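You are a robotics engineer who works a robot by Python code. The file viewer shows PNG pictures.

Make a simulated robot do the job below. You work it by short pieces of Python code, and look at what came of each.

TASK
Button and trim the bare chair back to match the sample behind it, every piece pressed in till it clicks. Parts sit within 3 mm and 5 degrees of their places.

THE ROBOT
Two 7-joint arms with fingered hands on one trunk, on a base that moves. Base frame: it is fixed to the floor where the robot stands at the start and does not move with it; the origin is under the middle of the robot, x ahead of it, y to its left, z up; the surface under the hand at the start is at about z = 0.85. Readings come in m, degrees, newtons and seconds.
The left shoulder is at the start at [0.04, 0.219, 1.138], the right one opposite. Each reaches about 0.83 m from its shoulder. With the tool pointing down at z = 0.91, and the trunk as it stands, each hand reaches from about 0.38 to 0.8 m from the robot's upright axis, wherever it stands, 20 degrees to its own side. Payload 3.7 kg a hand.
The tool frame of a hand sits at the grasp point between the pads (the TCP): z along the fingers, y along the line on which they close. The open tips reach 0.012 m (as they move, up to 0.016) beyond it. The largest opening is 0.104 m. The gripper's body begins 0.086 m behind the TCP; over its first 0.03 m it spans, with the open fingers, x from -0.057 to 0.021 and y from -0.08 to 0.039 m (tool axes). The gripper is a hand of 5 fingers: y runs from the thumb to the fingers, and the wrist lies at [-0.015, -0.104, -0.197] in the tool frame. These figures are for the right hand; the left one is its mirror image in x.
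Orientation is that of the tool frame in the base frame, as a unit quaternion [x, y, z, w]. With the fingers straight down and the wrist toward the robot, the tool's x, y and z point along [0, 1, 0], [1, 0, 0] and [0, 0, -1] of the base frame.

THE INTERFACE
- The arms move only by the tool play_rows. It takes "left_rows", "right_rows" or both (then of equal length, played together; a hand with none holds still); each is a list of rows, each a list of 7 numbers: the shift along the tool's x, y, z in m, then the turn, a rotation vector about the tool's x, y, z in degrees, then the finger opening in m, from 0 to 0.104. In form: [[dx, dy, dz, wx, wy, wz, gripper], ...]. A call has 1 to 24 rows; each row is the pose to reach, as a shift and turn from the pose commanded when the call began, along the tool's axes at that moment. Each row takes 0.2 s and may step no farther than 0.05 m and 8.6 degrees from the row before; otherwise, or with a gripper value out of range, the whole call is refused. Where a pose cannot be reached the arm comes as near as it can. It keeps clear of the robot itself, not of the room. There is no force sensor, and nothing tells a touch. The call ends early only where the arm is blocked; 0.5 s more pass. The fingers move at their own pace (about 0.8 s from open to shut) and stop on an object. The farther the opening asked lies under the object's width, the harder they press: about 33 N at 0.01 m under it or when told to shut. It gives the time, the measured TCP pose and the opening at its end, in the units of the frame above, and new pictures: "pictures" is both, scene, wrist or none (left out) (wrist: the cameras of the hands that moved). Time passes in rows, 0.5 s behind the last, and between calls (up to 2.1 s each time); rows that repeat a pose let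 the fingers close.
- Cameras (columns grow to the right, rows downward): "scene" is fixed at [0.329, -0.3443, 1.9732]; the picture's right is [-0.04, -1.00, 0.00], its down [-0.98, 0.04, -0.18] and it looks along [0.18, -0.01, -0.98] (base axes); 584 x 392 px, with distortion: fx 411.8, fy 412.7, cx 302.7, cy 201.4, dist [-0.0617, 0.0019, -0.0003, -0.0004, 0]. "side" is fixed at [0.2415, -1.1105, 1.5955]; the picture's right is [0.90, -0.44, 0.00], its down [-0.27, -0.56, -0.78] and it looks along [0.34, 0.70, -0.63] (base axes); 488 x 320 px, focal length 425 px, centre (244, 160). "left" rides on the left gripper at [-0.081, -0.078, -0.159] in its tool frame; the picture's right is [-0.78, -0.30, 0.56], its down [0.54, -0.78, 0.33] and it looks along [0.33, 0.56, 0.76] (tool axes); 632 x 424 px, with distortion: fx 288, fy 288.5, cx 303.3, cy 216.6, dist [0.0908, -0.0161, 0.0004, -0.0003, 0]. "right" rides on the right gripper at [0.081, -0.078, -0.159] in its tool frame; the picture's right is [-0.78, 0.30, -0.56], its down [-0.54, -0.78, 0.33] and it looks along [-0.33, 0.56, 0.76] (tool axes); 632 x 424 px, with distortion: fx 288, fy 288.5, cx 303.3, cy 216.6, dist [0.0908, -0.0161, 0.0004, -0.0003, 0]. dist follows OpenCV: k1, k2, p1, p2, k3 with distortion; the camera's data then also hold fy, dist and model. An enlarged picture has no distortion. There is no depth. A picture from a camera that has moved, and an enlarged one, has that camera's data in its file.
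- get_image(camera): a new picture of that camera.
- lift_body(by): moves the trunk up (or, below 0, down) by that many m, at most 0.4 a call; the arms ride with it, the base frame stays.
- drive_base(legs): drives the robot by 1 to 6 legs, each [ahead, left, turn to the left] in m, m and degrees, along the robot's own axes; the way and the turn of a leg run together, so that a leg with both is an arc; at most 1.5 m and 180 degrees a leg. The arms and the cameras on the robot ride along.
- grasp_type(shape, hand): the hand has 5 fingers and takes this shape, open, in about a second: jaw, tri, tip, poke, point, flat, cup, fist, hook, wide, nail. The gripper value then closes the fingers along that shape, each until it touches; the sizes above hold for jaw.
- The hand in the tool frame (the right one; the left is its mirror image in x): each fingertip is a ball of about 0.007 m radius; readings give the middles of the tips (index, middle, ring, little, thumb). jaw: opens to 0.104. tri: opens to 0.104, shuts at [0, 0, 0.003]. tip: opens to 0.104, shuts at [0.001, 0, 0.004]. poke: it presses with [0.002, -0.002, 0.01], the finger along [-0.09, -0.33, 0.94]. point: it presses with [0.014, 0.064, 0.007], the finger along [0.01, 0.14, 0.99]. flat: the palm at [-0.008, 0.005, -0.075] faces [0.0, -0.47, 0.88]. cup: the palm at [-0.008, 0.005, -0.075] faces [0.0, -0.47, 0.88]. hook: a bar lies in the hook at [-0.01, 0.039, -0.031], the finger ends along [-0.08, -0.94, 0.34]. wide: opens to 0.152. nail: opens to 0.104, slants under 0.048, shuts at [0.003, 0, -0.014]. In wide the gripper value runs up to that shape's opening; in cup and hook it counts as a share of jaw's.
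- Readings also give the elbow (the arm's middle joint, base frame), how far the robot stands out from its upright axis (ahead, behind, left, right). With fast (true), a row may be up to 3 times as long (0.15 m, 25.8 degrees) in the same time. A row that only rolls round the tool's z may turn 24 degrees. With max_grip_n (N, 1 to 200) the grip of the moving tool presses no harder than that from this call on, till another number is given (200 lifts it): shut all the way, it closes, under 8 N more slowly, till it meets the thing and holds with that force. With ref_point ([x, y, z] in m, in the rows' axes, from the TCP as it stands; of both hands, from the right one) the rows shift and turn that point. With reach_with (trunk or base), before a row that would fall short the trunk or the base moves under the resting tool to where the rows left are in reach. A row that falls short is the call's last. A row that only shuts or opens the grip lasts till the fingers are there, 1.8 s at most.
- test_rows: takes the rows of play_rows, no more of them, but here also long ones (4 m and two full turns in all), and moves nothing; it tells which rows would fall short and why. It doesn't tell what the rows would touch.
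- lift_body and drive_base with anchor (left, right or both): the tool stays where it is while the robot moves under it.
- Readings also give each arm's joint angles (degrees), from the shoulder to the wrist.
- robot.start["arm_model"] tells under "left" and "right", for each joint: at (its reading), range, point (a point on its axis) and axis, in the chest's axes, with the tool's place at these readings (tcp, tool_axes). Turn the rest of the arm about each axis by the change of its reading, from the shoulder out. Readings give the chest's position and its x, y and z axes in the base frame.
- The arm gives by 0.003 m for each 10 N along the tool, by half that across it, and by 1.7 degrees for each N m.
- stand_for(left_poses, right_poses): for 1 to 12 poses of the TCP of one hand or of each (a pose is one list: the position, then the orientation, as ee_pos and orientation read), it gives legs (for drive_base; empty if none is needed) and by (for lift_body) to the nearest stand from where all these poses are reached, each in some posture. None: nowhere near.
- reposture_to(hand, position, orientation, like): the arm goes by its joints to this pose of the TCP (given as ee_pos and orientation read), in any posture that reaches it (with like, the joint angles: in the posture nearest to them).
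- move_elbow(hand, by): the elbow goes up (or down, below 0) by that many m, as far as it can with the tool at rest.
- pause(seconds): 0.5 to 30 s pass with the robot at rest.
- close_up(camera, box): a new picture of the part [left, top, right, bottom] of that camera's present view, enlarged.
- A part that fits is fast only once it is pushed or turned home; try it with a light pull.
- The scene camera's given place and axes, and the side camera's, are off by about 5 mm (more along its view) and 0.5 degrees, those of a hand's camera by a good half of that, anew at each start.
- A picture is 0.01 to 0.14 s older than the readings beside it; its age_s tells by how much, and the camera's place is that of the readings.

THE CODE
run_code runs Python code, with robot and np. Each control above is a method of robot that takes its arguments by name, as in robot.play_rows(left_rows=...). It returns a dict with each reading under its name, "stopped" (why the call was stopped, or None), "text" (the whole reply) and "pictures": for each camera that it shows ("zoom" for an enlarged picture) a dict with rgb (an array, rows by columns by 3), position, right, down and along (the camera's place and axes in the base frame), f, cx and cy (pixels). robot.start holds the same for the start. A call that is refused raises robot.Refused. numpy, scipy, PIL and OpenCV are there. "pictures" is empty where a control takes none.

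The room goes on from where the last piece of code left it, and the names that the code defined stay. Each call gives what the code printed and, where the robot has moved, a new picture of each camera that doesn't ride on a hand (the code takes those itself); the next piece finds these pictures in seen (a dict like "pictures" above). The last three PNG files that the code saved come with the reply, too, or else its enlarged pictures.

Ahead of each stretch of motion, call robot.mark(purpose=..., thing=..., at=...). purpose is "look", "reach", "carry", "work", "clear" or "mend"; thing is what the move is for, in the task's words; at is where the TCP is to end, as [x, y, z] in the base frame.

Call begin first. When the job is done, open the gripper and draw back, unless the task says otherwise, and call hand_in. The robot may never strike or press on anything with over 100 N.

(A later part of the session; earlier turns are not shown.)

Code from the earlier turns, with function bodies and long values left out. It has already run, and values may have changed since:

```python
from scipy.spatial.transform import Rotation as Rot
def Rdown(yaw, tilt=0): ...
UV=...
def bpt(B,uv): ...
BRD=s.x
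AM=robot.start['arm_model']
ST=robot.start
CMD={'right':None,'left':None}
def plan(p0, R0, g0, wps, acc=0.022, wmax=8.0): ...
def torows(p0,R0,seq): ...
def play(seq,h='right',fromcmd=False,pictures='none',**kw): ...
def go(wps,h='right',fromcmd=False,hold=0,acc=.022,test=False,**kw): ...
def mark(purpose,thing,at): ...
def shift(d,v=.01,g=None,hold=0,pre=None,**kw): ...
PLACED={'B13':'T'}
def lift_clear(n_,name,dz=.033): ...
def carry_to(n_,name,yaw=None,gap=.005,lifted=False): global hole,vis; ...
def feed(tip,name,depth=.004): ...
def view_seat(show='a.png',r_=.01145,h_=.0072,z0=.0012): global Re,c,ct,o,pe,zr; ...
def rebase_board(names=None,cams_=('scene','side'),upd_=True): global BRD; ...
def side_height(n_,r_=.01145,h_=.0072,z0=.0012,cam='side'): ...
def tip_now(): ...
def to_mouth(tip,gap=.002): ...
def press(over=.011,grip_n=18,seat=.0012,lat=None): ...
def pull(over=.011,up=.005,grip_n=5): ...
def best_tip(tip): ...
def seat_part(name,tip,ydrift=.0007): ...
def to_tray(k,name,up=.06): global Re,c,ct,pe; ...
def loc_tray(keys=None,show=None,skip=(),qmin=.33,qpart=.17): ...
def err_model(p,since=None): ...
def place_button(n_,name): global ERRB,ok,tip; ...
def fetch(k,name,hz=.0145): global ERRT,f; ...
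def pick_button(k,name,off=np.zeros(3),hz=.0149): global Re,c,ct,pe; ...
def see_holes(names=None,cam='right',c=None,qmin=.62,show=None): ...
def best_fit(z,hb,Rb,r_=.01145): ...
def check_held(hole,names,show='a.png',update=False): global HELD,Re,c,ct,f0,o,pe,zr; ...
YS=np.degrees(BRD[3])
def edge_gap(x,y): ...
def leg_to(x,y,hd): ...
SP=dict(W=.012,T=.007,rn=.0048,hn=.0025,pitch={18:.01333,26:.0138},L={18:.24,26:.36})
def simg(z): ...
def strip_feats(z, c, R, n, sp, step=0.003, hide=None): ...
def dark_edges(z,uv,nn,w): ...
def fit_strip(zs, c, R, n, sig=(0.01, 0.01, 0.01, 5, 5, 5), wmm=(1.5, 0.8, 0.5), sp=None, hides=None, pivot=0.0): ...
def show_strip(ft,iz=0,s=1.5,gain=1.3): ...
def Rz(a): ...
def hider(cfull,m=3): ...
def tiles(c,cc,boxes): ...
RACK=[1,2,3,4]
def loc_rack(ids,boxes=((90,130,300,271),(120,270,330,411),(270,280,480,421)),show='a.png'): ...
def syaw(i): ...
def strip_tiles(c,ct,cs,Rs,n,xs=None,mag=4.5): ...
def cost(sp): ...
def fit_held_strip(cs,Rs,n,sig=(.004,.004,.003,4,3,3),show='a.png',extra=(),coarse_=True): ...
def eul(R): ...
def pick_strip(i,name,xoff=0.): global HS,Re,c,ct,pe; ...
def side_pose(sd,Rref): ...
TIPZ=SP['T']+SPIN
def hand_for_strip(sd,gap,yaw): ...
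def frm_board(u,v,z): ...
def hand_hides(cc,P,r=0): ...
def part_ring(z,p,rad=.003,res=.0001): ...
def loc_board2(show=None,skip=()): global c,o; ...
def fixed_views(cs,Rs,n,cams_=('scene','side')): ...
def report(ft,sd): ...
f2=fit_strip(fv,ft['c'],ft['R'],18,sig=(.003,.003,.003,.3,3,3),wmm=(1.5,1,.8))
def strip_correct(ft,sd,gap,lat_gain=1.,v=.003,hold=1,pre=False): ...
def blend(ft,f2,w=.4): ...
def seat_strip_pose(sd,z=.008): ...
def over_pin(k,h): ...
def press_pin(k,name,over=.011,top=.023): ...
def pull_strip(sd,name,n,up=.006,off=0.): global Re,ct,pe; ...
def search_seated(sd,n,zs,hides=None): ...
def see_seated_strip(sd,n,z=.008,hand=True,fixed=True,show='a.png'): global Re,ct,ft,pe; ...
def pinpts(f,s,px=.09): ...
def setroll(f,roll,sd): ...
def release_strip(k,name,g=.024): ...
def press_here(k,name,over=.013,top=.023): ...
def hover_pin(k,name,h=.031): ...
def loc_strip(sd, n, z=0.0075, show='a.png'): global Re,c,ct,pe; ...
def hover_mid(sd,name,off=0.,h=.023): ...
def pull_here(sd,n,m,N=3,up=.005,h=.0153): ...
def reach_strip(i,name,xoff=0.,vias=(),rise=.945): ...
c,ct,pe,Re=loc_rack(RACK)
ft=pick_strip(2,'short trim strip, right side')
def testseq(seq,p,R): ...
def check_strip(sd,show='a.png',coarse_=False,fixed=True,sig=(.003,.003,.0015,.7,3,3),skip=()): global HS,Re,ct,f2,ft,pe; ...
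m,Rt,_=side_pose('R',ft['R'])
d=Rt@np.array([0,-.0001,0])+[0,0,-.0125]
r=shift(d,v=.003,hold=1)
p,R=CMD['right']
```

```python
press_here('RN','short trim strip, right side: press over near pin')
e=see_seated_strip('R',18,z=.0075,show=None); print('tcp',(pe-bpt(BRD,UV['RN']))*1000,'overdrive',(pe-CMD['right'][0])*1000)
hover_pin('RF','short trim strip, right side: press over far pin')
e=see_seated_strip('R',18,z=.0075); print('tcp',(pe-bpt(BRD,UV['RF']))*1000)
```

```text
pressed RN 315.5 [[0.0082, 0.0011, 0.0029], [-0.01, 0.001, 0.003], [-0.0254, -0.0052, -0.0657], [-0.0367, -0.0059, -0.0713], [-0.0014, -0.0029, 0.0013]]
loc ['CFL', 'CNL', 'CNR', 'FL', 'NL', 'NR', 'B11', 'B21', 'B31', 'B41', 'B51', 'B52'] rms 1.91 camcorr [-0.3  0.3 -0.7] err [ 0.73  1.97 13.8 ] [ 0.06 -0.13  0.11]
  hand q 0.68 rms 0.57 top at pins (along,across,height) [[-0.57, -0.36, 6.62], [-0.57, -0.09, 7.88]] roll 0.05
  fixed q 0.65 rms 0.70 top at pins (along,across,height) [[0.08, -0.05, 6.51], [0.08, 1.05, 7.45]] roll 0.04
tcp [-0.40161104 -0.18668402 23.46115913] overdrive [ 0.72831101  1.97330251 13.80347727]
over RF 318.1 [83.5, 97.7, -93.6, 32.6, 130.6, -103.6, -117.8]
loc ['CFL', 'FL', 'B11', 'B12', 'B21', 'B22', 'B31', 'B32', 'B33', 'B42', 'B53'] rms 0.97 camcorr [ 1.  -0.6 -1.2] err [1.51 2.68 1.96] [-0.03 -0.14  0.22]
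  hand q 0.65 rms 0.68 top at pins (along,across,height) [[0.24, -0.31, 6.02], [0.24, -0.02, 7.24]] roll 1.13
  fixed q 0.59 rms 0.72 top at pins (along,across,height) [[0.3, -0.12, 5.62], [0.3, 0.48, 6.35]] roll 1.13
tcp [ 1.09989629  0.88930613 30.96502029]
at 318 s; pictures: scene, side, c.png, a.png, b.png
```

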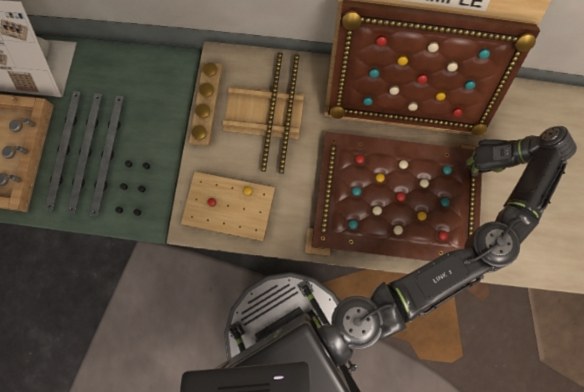

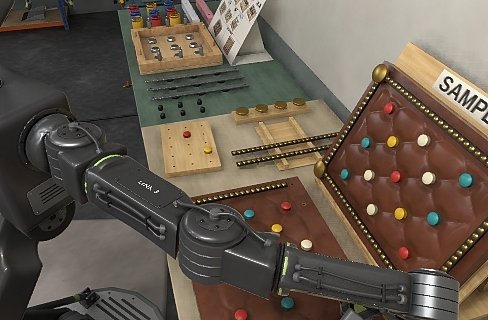

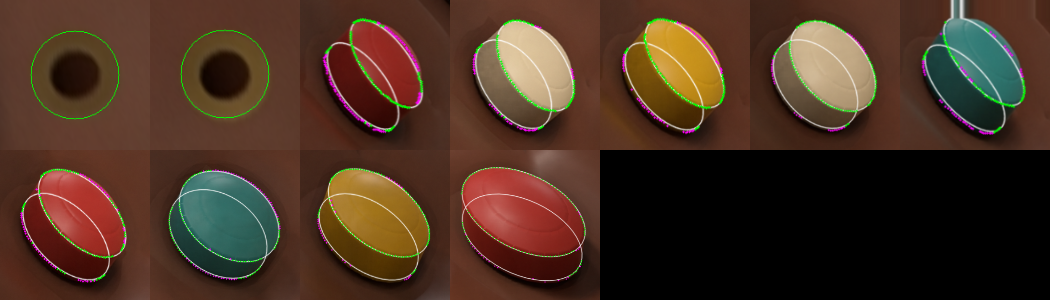

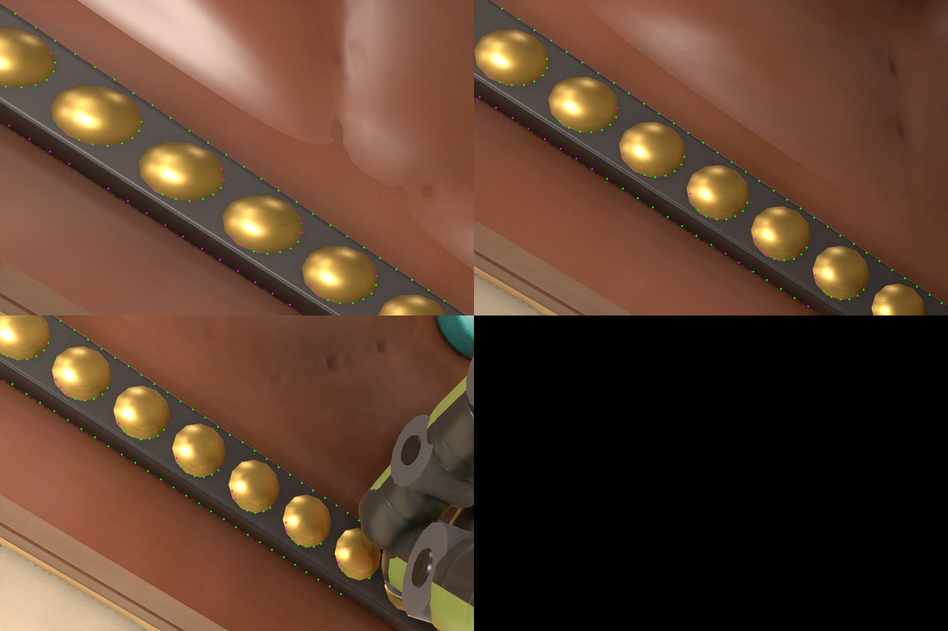

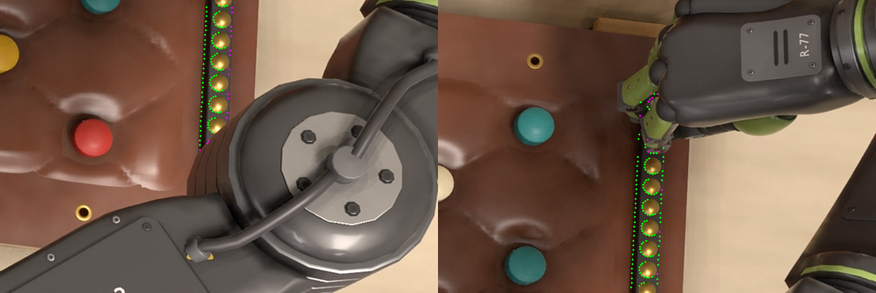

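```python
press_here('RF','short trim strip, right side: press over far pin')
e=see_seated_strip('R',18,z=.007,show=None); print('tcp',(pe-bpt(BRD,UV['RF']))*1000,'overdrive',(pe-CMD['right'][0])*1000)
EF=np.array([.0003,.0012,.0025])
mm=hover_mid('R','short trim strip, right side')
e=see_seated_strip('R',18,z=.007); print('tcp',(pe-mm)*1000)
```

```text
pressed RF 319.8 [[0.0085, 0.0008, 0.0031], [-0.0093, 0.0005, 0.0032], [-0.0243, -0.0065, -0.0603], [-0.0358, -0.0066, -0.0659], [0.0008, -0.0052, 0.0025]]
loc ['CFL', 'FL', 'B11', 'B12', 'B21', 'B22', 'B32', 'B33', 'B42', 'B53'] rms 1.07 camcorr [ 0.3 -1.3 -2.2] err [ 1.02  3.66 14.84] [ 0.13 -0.63  0.03]
  hand q 0.62 rms 0.60 top at pins (along,across,height) [[0.25, -0.33, 6.24], [0.25, -0.11, 7.19]] roll 1.33
  fixed q 0.51 rms 0.67 top at pins (along,across,height) [[0.32, -0.22, 5.84], [0.32, 0.57, 6.04]] roll 1.33
tcp [-6.01679043e-01 -1.79482829e-02  2.28831655e+01] overdrive [ 1.0168665   3.659266   14.83829596]
t 321.5
loc ['CFL', 'CFR', 'CNR', 'FL', 'NR', 'B11', 'B21', 'B31', 'B32', 'B41', 'B42', 'B52', 'B53'] rms 1.62 camcorr [-1.3  1.1  1.3] err [-0.3   2.12  2.54] [-0.1  -0.12  0.13]
  hand q 0.66 rms 0.57 top at pins (along,across,height) [[-0.64, -0.34, 6.7], [-0.64, 0.2, 7.46]] roll 1.11
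  fixed q 0.60 rms 0.64 top at pins (along,across,height) [[-0.05, -0.24, 6.99], [-0.06, 1.13, 7.39]] roll 1.11
tcp [-0.43551311  0.59629139 23.04325302]
at 322 s; pictures: scene, side, c.png, a.png, b.png
```

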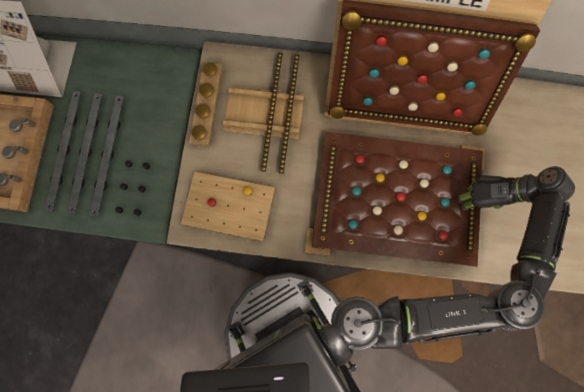

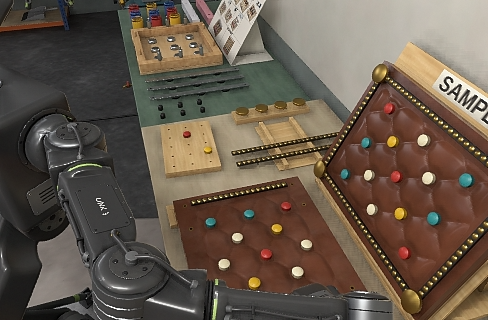

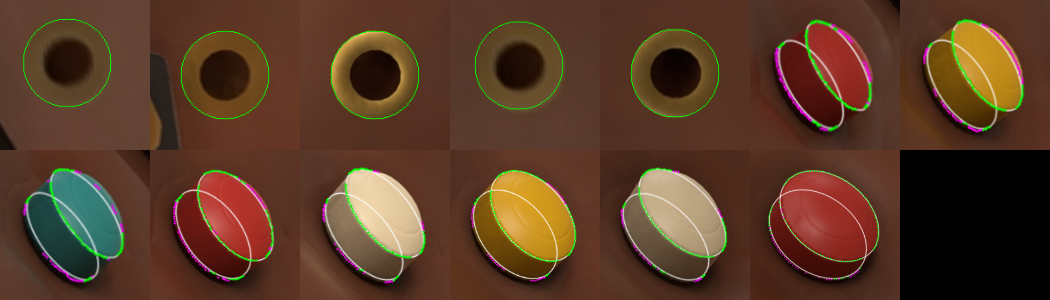

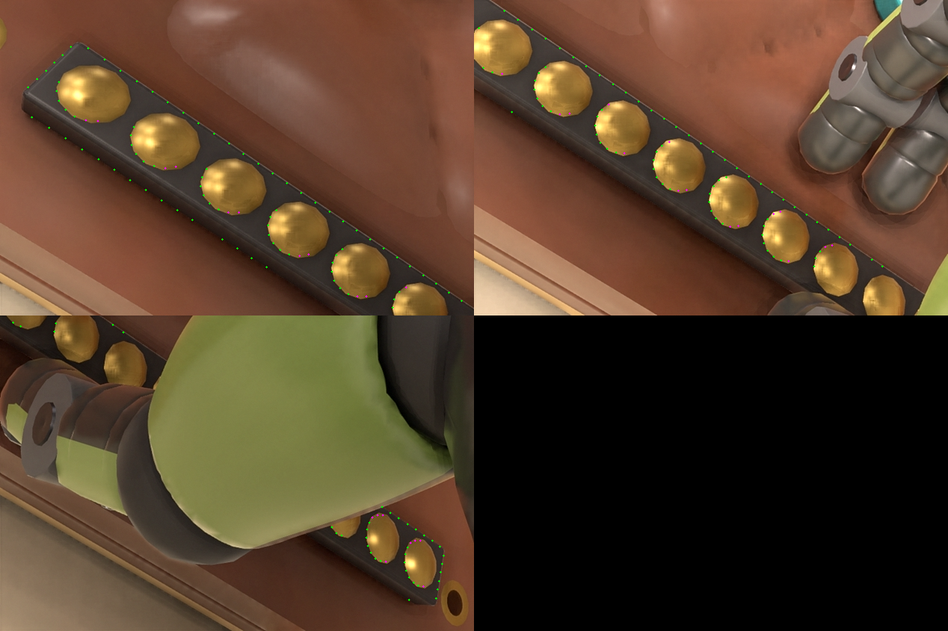

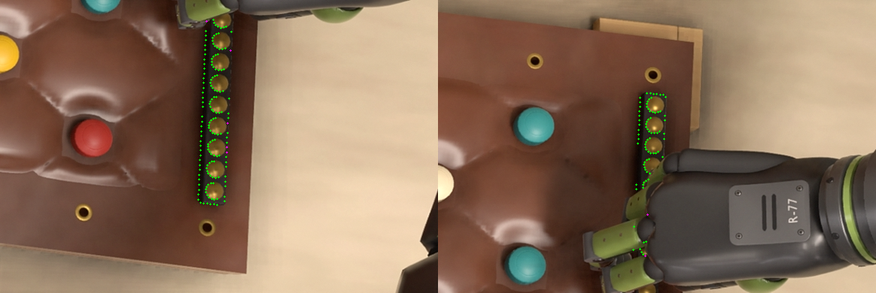

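```python
e=pull_here('R',18,mm,N=3.5,up=.0045)
```

```text
gripped 323.4 [[0.0078, 0.0134, 0.0036], [-0.0083, 0.0117, 0.0036], [0.0001, -0.0144, 0.0029]]
loc ['CFL', 'CFR', 'CNR', 'FL', 'NR', 'B11', 'B21', 'B31', 'B32', 'B41', 'B42', 'B52', 'B53'] rms 1.62 camcorr [-0.9  1.2  1.4] err [0.38 2.09 3.04] [-0.15 -0.06  0.15]
  hand q 0.63 rms 0.59 top at pins (along,across,height) [[-0.65, -0.34, 6.7], [-0.65, 0.2, 7.43]] roll 1.12
tcp over board 15.8
pulled 324.7 [[0.0078, 0.0116, 0.0043], [-0.0074, 0.0105, 0.0043], [-0.0007, -0.011, 0.0019]]
loc ['CFL', 'CFR', 'CNR', 'FL', 'NR', 'B11', 'B21', 'B31', 'B32', 'B41', 'B42', 'B52', 'B53'] rms 1.69 camcorr [-0.9  0.3 -1.4] err [-0.67  1.62  2.41] [-0.04 -0.11  0.14]
  hand q 0.63 rms 0.58 top at pins (along,across,height) [[-0.64, -0.32, 6.65], [-0.64, 0.2, 7.42]] roll 1.15
  fixed q 0.60 rms 0.64 top at pins (along,across,height) [[-0.05, -0.24, 7.03], [-0.06, 1.14, 7.41]] roll 1.15
tcp over board 19.7 rose 3.9
at 325 s; pictures: scene, side, c.png, a.png, b.png
```

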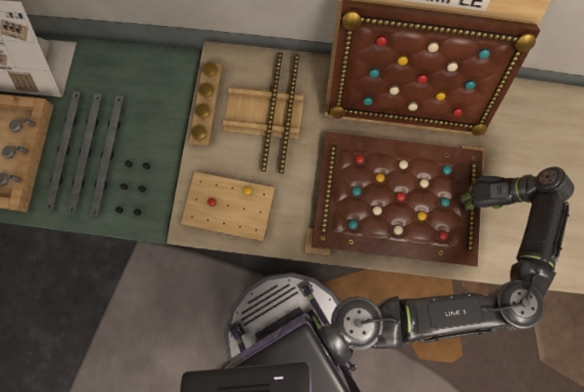

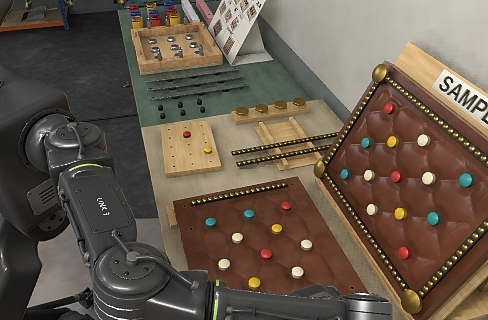

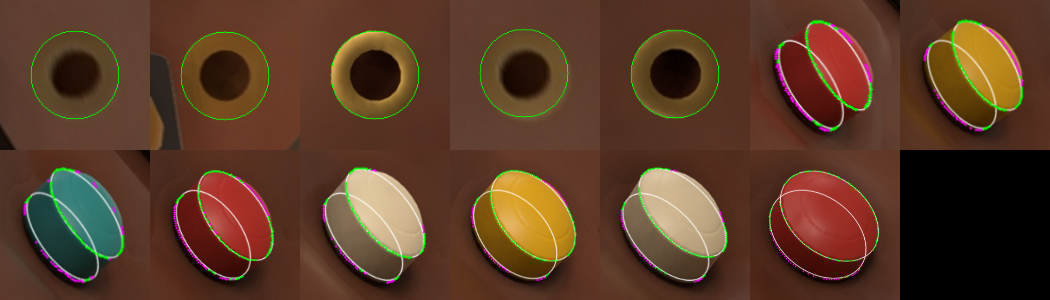

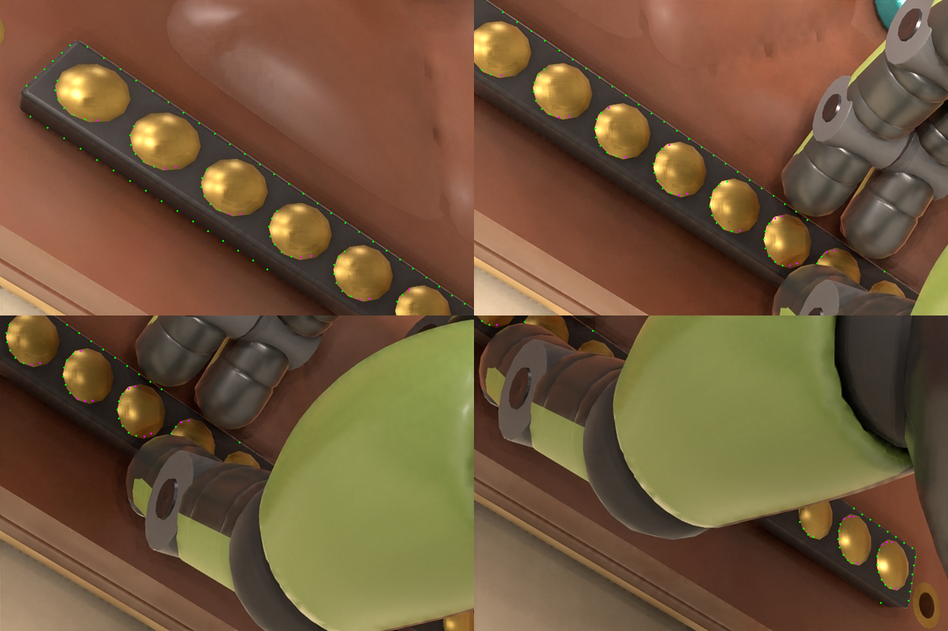

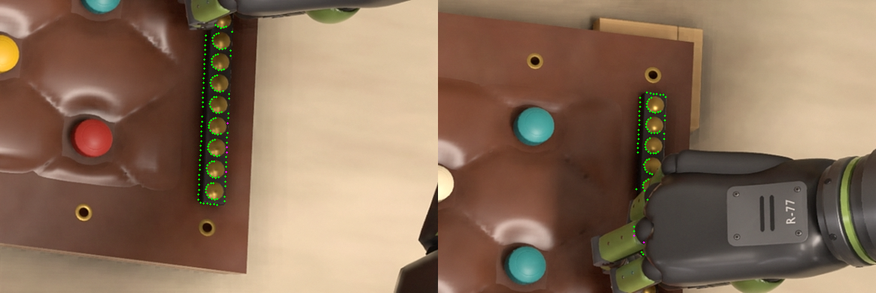

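```python
PLACED['RN']='S'; PLACED['RF']='S'
reach_strip(3,'long trim strip, far side',vias=[dict(p=frm_board(.04,.29,.955),v=.048,b=.06)])
c,ct,pe,Re=loc_rack(RACK)
```

```text
19
t 329.6 [77.4, 46.0, -71.1, 51.4, 106.0, -68.2, -53.4]
rack pts 577 inl 0.86 camcorr [0.6 0.1 0.2] [0.05 0.07 0.06] err mm [0.34 1.03 1.27] deg [-0.07  0.27 -0.08] read [ 0.  -2.1 -1.1]
at 330 s; pictures: scene, side, a.png
```

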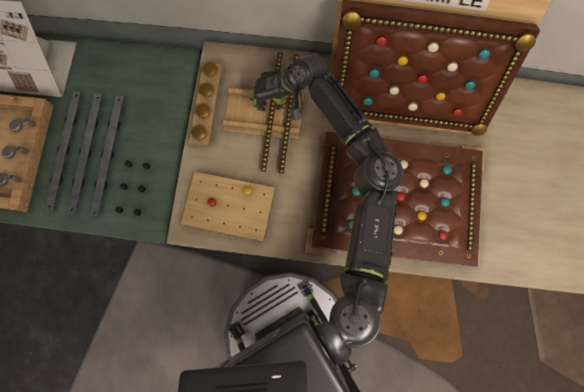

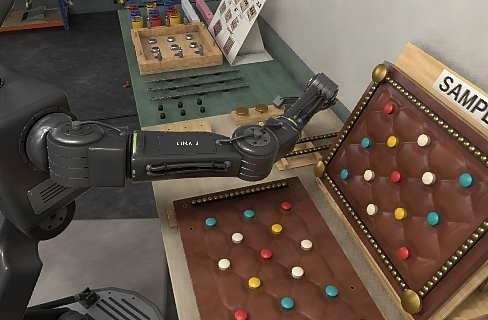

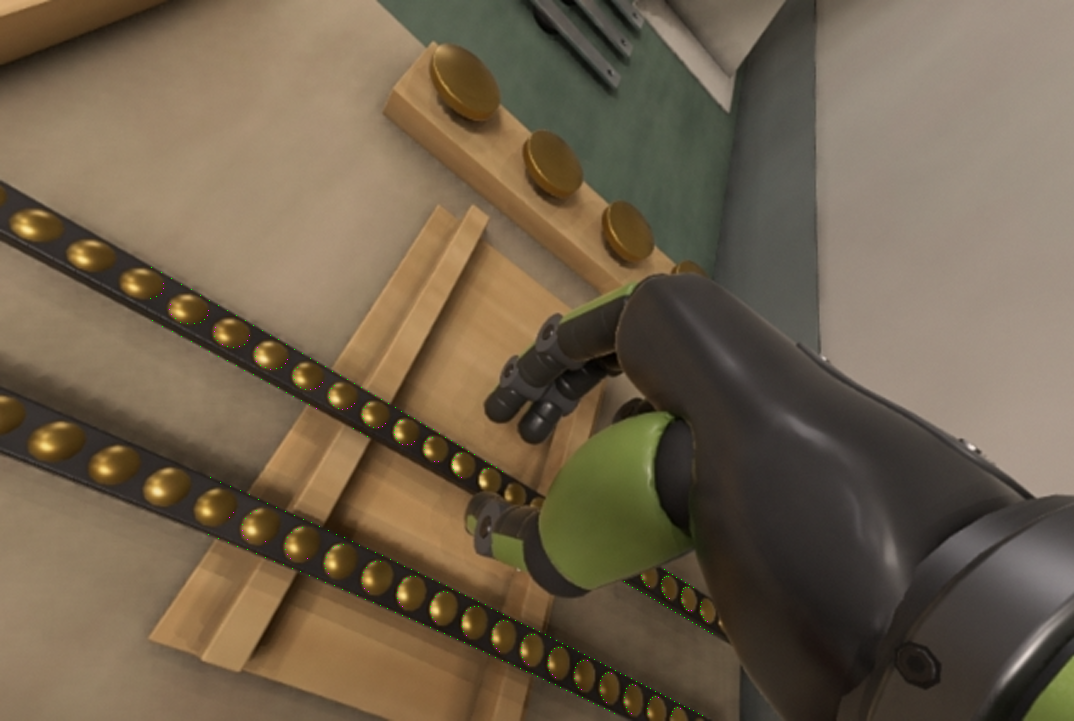

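```python
SHZ=.004
ft=pick_strip(3,'long trim strip, far side')
def to_board(P):
    d=np.atleast_2d(P)-BRD[:3]; cs_,sn=np.cos(BRD[3]),np.sin(BRD[3]); return np.c_[d[:,0]*cs_+d[:,1]*sn,-d[:,0]*sn+d[:,1]*cs_,np.atleast_2d(P)[:,2]]
def sample_gap(P):
    q=to_board(P); du=(0.195+np.maximum(q[:,2]-.905,0)*.47-q[:,0])*.9; dv=np.abs(q[:,1]-0.)-.24
    return np.where((du>0)&(dv>0),np.hypot(du,dv),np.maximum(du,dv))
def strip_clear(seq):
    L=SP['L'][HS['n']]/2; out=[]
    for p,R,g in seq:
        cs,Rs=p+R@HS['c'],R@HS['R']; P=cs+np.linspace(-L,L,9)[:,None]*Rs[:,0]
        out.append((sample_gap(P).min(),sample_gap(p+R@[-.015,-.104,-.197]).min()-.045,P[:,2].min()-TIPZ-BRD[2]))
    return np.array(out)
p,R=CMD['right']; pt,Rt_=hand_for_strip('F',.006,YS); EF=np.array([0,0,.001])
wps=[dict(p=p+[0,0,.012],v=.006,b=.004),dict(p=p+[0,0,.075],v=.025,b=.03),dict(p=frm_board(.03,.33,.962),R=Rdown(YS+82),v=.04,b=.06),dict(p=frm_board(.01,.10,.962),R=Rdown(YS+28),v=.048,b=.06),dict(p=pt+[0,0,.034]-EF,R=Rt_,v=.048,b=.03),dict(p=pt-EF,v=.012)]
seq=plan(p,R,0.,wps,acc=.014); print(len(seq),pt); print((strip_clear(seq)*1000).round(0).T); testseq(seq,p,R)
```

```text
to go [ -0.34  -1.03 -22.27]
closed 332.3 [[0.0091, 0.0095, 0.0043], [-0.0086, 0.0099, 0.0039], [-0.0236, -0.0067, -0.059], [-0.036, -0.0083, -0.0661], [0.0003, -0.0144, 0.0032]]
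rack pts 317 inl 0.90 camcorr [ 0.7  0.7 -0.6] [-0.03  0.06 -0.05] err mm [-0.87  1.12  1.16] deg [-0.24  0.12 -0.1 ] read [ 0.5  0.5 -1.6]
in hand [-1.24 -2.06  3.37] moved [ 0.23 -2.46  0.54] rpy [1.25 0.12 1.69] q 0.75 0.49
21 [ 0.66784835 -0.63833589  0.91673699]
[[137. 137. 137. 136. 129. 114.  98.  79.  34.  21.  33.  47.  64.  83.
   97.  99.  90.  81.  72.  62.  57.]
 [ 13.  16.  24.  36.  66. 101. 139. 177. 216. 235. 251. 265. 279. 291.
  295. 284. 258. 230. 205. 190. 186.]
 [-28. -19.   3.  28.  43.  45.  47.  49.  50.  50.  50.  50.  50.  50.
   50.  48.  45.  42.  35.  16.   5.]]
at 332 s; pictures: scene, side, a.png
```

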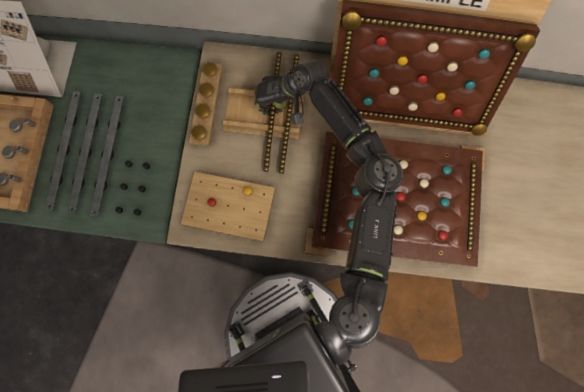

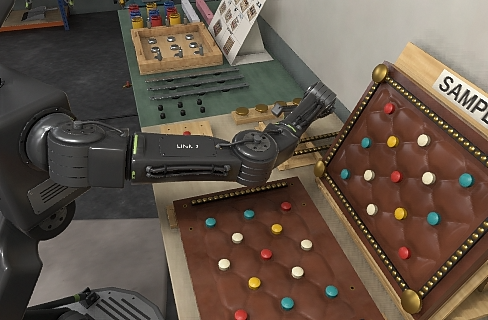

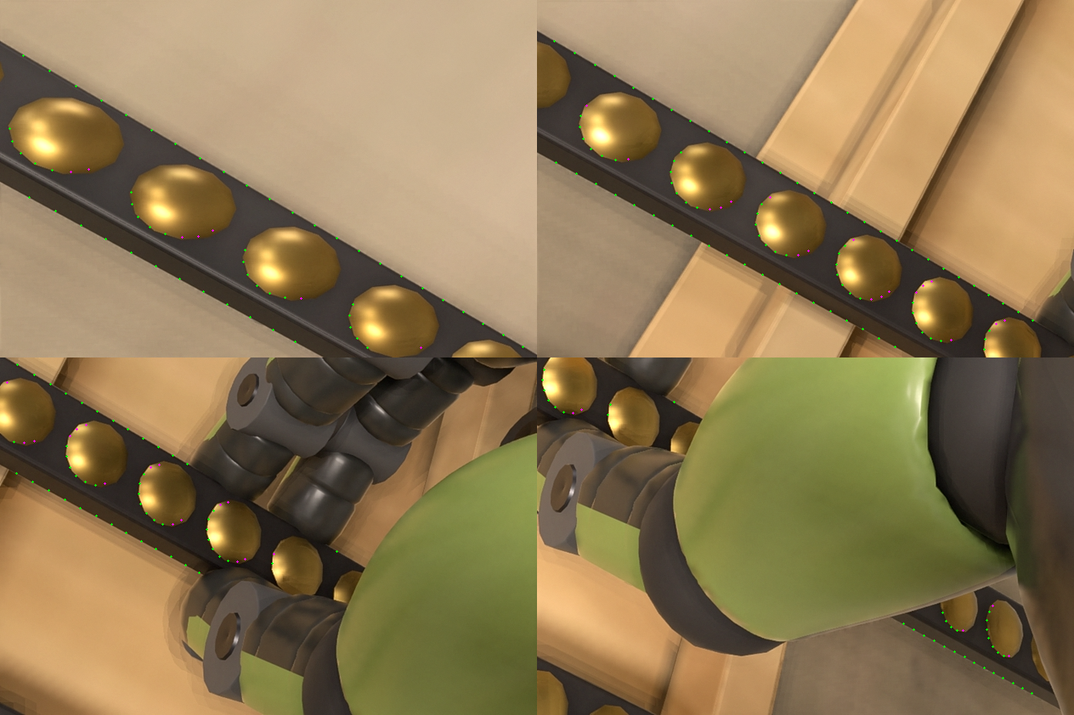

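```python
wps=[dict(p=p+[0,0,.012],v=.006,b=.004),dict(p=p+[0,0,.075],v=.025,b=.03),dict(p=frm_board(.0,.33,.962),R=Rdown(YS+80),v=.04,b=.06),dict(p=frm_board(.005,.10,.962),R=Rdown(YS+28),v=.048,b=.06),dict(p=pt+[0,0,.034]-EF,R=Rt_,v=.048,b=.03),dict(p=pt-EF,v=.012)]
seq=plan(p,R,0.,wps,acc=.014); print(len(seq),(strip_clear(seq)*1000).round(0)[:,0].min()); testseq(seq,p,R)
mark('carry','long trim strip, far side',pt)
r=go(wps,fromcmd=True,acc=.014,hold=2); print(r['time_s'],r['right_joint angles'],r['right_fingertips'])
check_strip('F',coarse_=True,sig=(.003,.003,.0015,1,3,3))
```

```text
22 42.0
338.0 [76.0, 110.6, -84.7, 111.1, 64.4, -56.0, 50.9] [[0.0091, 0.0095, 0.0043], [-0.0086, 0.0099, 0.0039], [-0.0248, -0.0045, -0.0653], [-0.037, -0.006, -0.07], [-0.0006, -0.0154, 0.0025]]
loc ['FL', 'FR', 'B11', 'B12', 'B13'] rms 0.84 camcorr [0.4 0.1 0.4] err [0.04 1.73 3.32] [-0.07 -0.07 -0.1 ]
moved in hand [ 0.69  0.08 -0.41] [-0.11 -0.08 -0.8 ]
 q 0.72 rms 0.50 rpy [-0.03 -0.13 -0.9 ] tips-holes (along,across,up) [[-0.98, 1.72, 7.63], [-1.01, -2.05, 8.18]]
 q 0.53 rms 0.61 rpy [-0.03 -0.03 -0.89] tips-holes (along,across,up) [[-0.92, 2.14, 7.04], [-0.95, -1.6, 7.15]]
at 338 s; pictures: scene, side, c.png, a.png, b.png
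```

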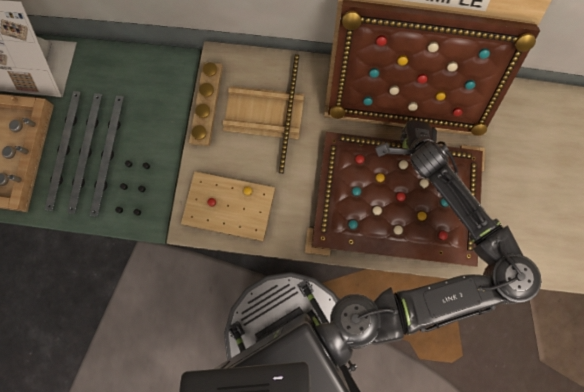

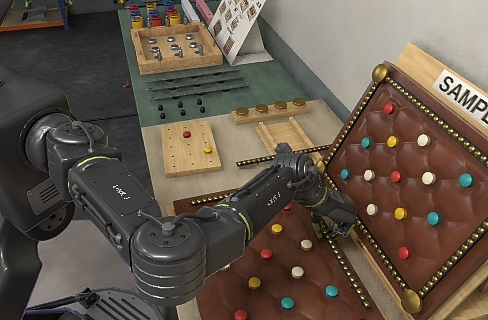

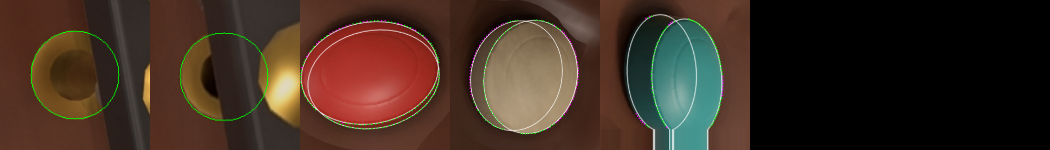

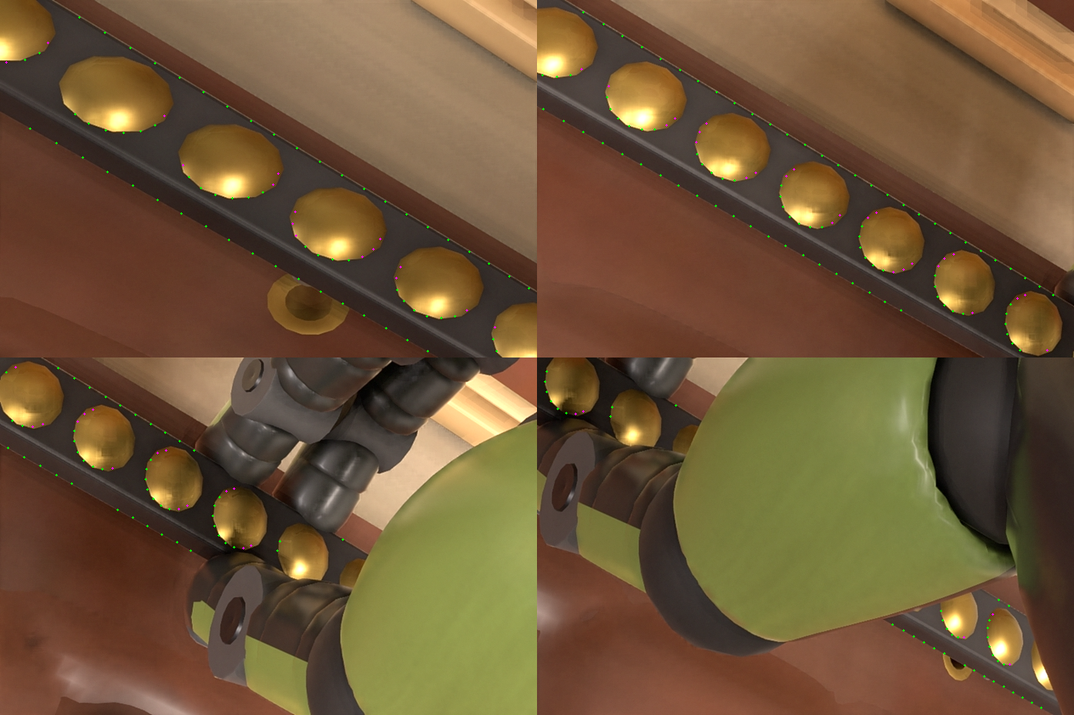

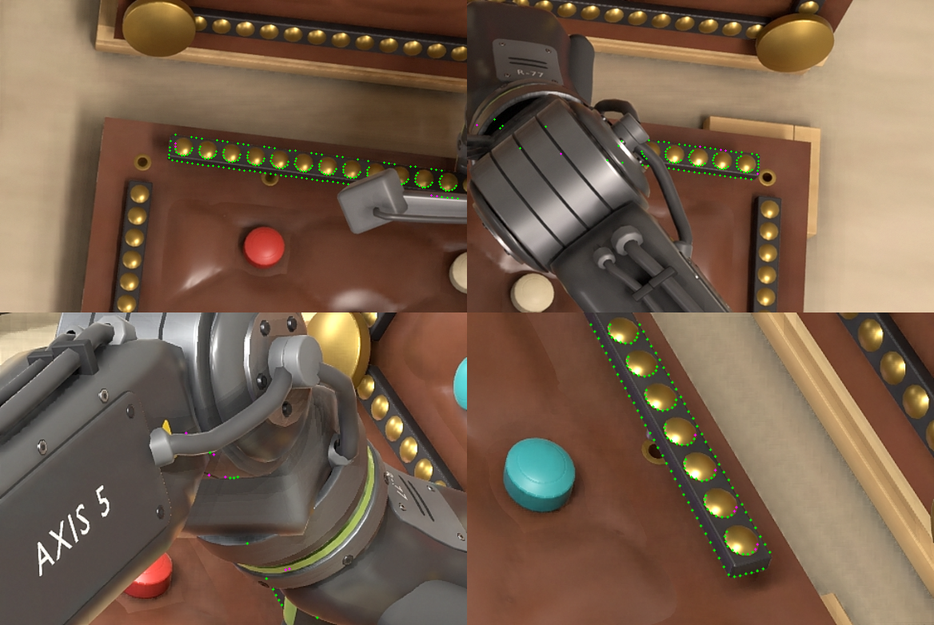

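```python
strip_correct(blend(ft,f2,.5),'F',.0018)
check_strip('F')
```

```text
t 338.9
loc ['FL', 'FR', 'B11', 'B12'] rms 0.41 camcorr [ 0.7  1.1 -1. ] err [-0.23  2.68  1.93] [-0.08  0.23 -0.05]
moved in hand [-0.01  0.01 -0.02] [-0.08 -0.03 -0.06]
 q 0.72 rms 0.54 rpy [-0.4  -0.15 -0.  ] tips-holes (along,across,up) [[-0.88, -0.76, 0.48], [-0.88, -0.78, 1.13]]
 q 0.49 rms 0.62 rpy [-0.4   0.17  0.12] tips-holes (along,across,up) [[-0.98, -0.86, 0.67], [-0.98, -0.36, -0.03]]
at 339 s; pictures: scene, side, c.png, a.png, b.png
```

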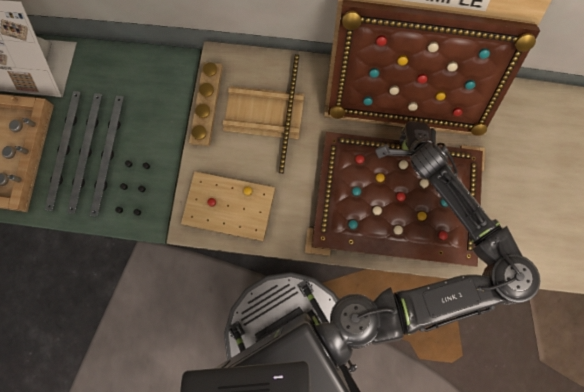

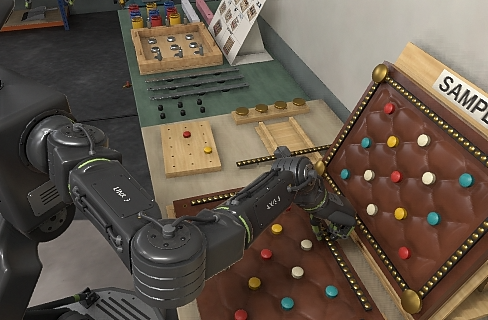

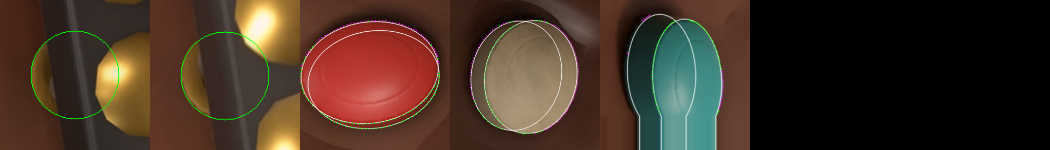

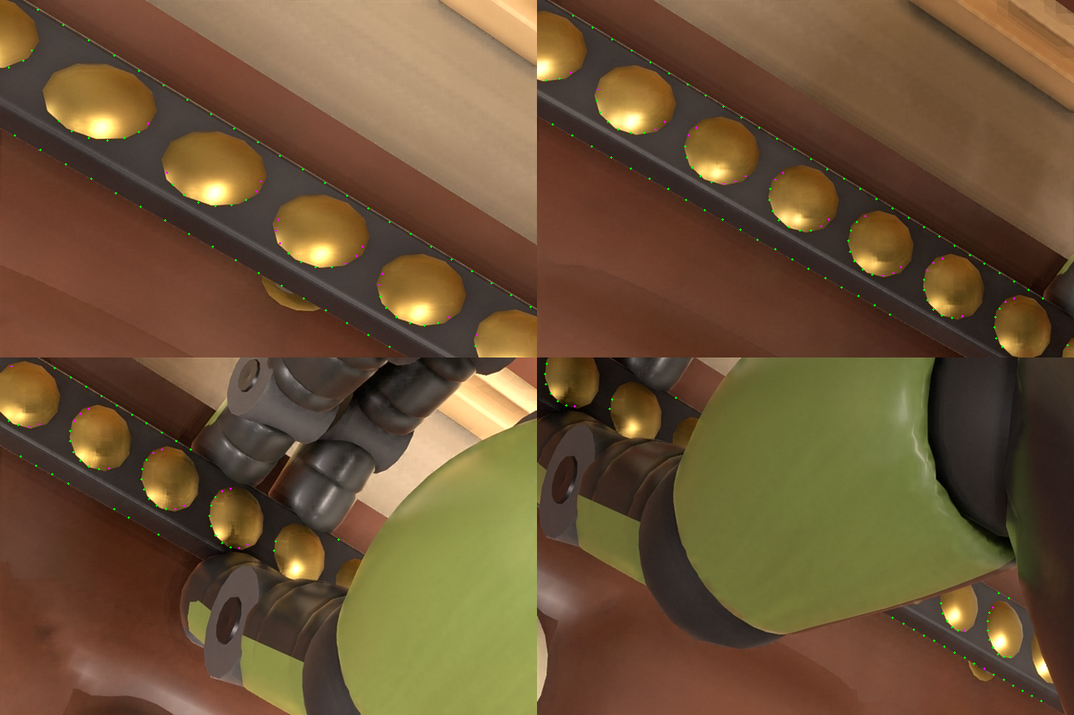

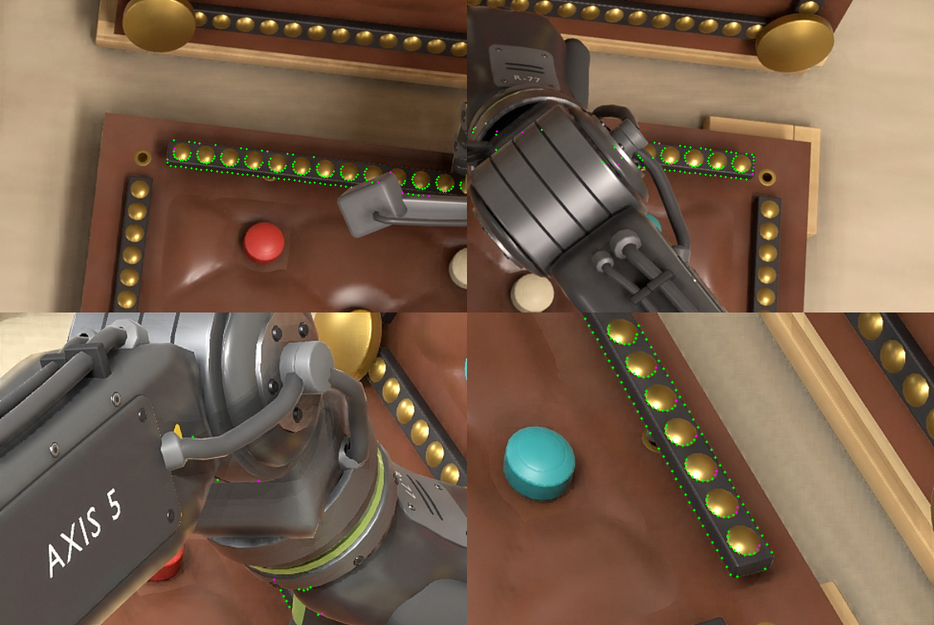

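```python
m,Rt,_=side_pose('F',ft['R']); print((pe[2]-BRD[2])*1000)
lat=Rt@np.array([.0011,.0008,0]); d=lat+[0,0,-.0068]
mark('carry','long trim strip, far side',pe+d)
p,R=CMD['right']
r=play([(p+lat,R,0.)]+plan(p+lat,R,0.,[dict(p=p+d,v=.0025)])+[(p+d,R,0.)],fromcmd=True); print(r['time_s'])
check_strip('F',skip=('FL','FR')); print('tcp over board',(pe[2]-BRD[2])*1000)
```

```text
23.136217808629844
339.9
loc ['B11', 'B12'] rms 0.04 camcorr [ 0.4  1.8 -0.1] err [-0.21  2.37  3.03] [ 0.06  0.2  -0.12]
moved in hand [ 0.35 -0.09  0.01] [-0.1   2.    0.47]
 q 0.71 rms 0.61 rpy [-0.5   2.    0.37] tips-holes (along,across,up) [[0.23, -0.81, -0.7], [0.08, 0.76, -9.06]]
 q 0.50 rms 0.60 rpy [-0.5   2.01  0.36] tips-holes (along,across,up) [[0.25, -0.37, -1.11], [0.09, 1.15, -9.54]]
tcp over board 17.439802784843472
at 340 s; pictures: scene, side, c.png, a.png, b.png
```

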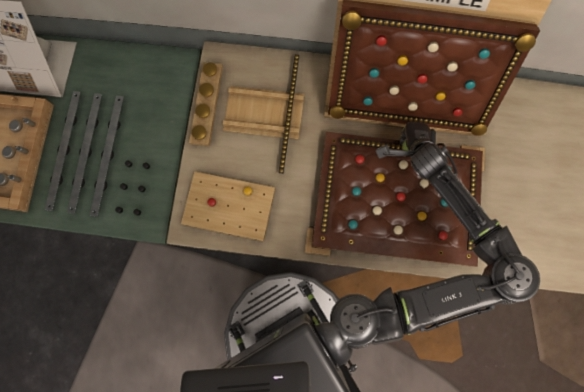

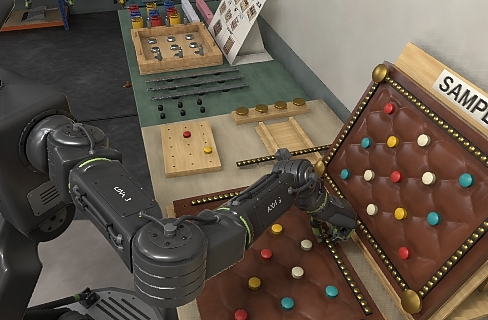

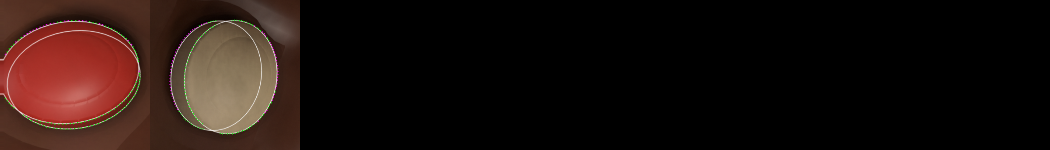

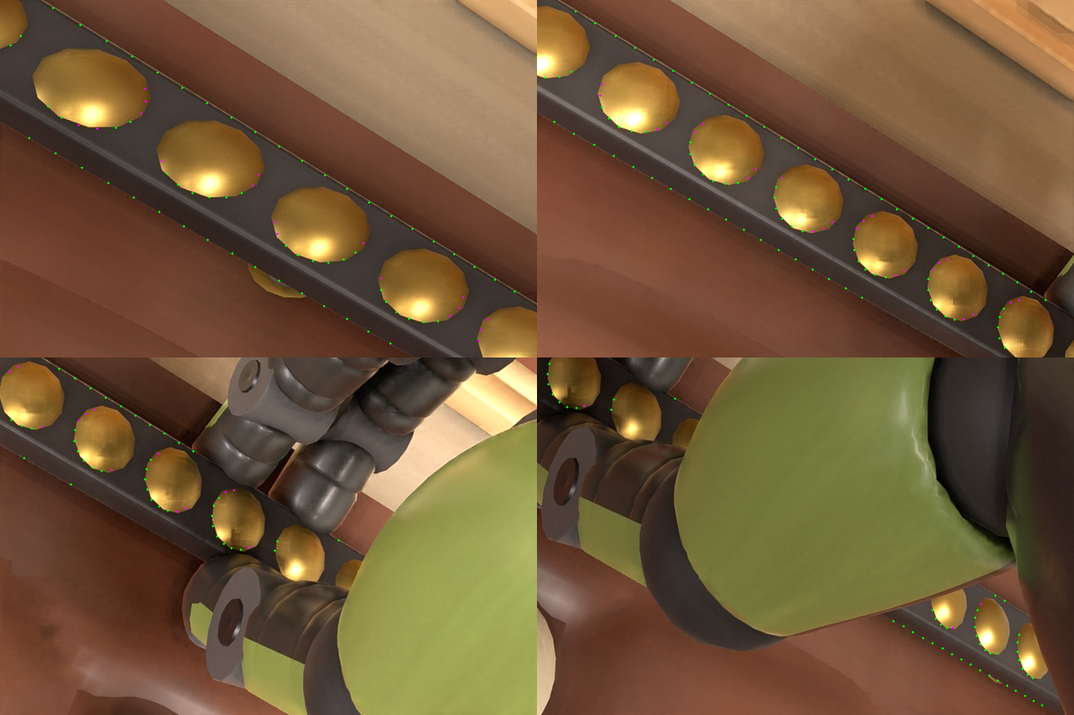

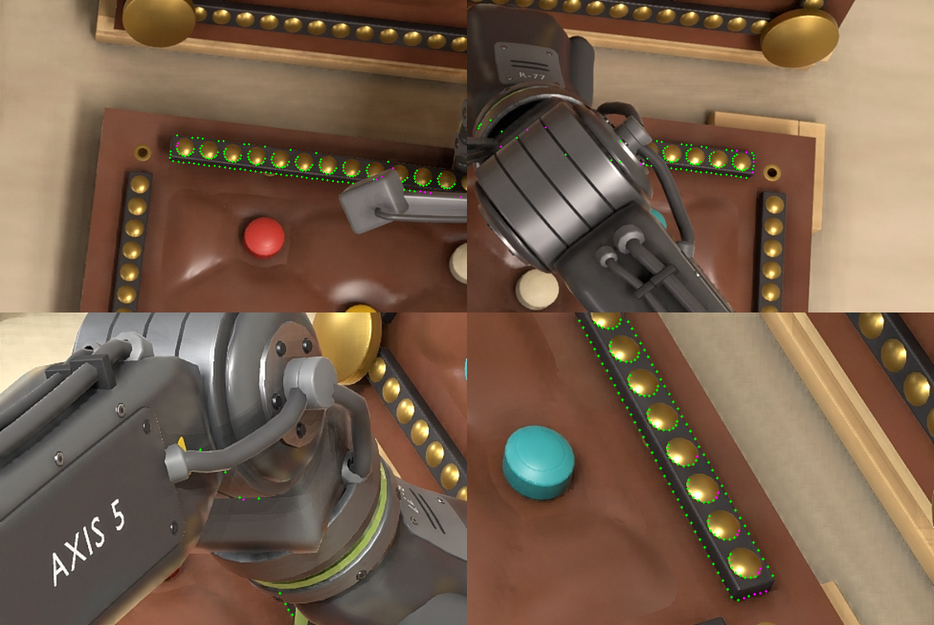

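```python
p,R=CMD['right']; lat=Rt@np.array([0,.0006,0])
dR1=Rot.from_rotvec(Rt@np.radians([0,-.5,-.4])).as_matrix(); dR2=Rot.from_rotvec(Rt@np.radians([0,-2.,-.4])).as_matrix()
mark('carry','long trim strip, far side',pe+lat)
r=play([(p+lat,dR1@R,0.),(p+lat,dR2@R,0.),(p+lat,dR2@R,0.)],fromcmd=True); print(r['time_s'])
check_strip('F',skip=('FL','FR'),coarse_=True); print('tcp over board',(pe[2]-BRD[2])*1000)
```

```text
340.6
loc ['B11', 'B12'] rms 0.09 camcorr [ 0.8  0.7 -0.3] err [-0.18  2.66  2.96] [0.31 0.07 0.16]
moved in hand [ 0.03  0.03 -0.12] [-0.11  0.98 -0.23]
 q 0.70 rms 0.62 rpy [-0.54  1.24  0.02] tips-holes (along,across,up) [[0.28, 0.54, -2.41], [0.22, 0.63, -7.6]]
 q 0.51 rms 0.60 rpy [-0.54  1.53  0.1 ] tips-holes (along,across,up) [[0.25, 0.64, -2.31], [0.17, 1.07, -8.73]]
tcp over board 17.373718821539153
at 341 s; pictures: scene, side, c.png, a.png, b.png
```

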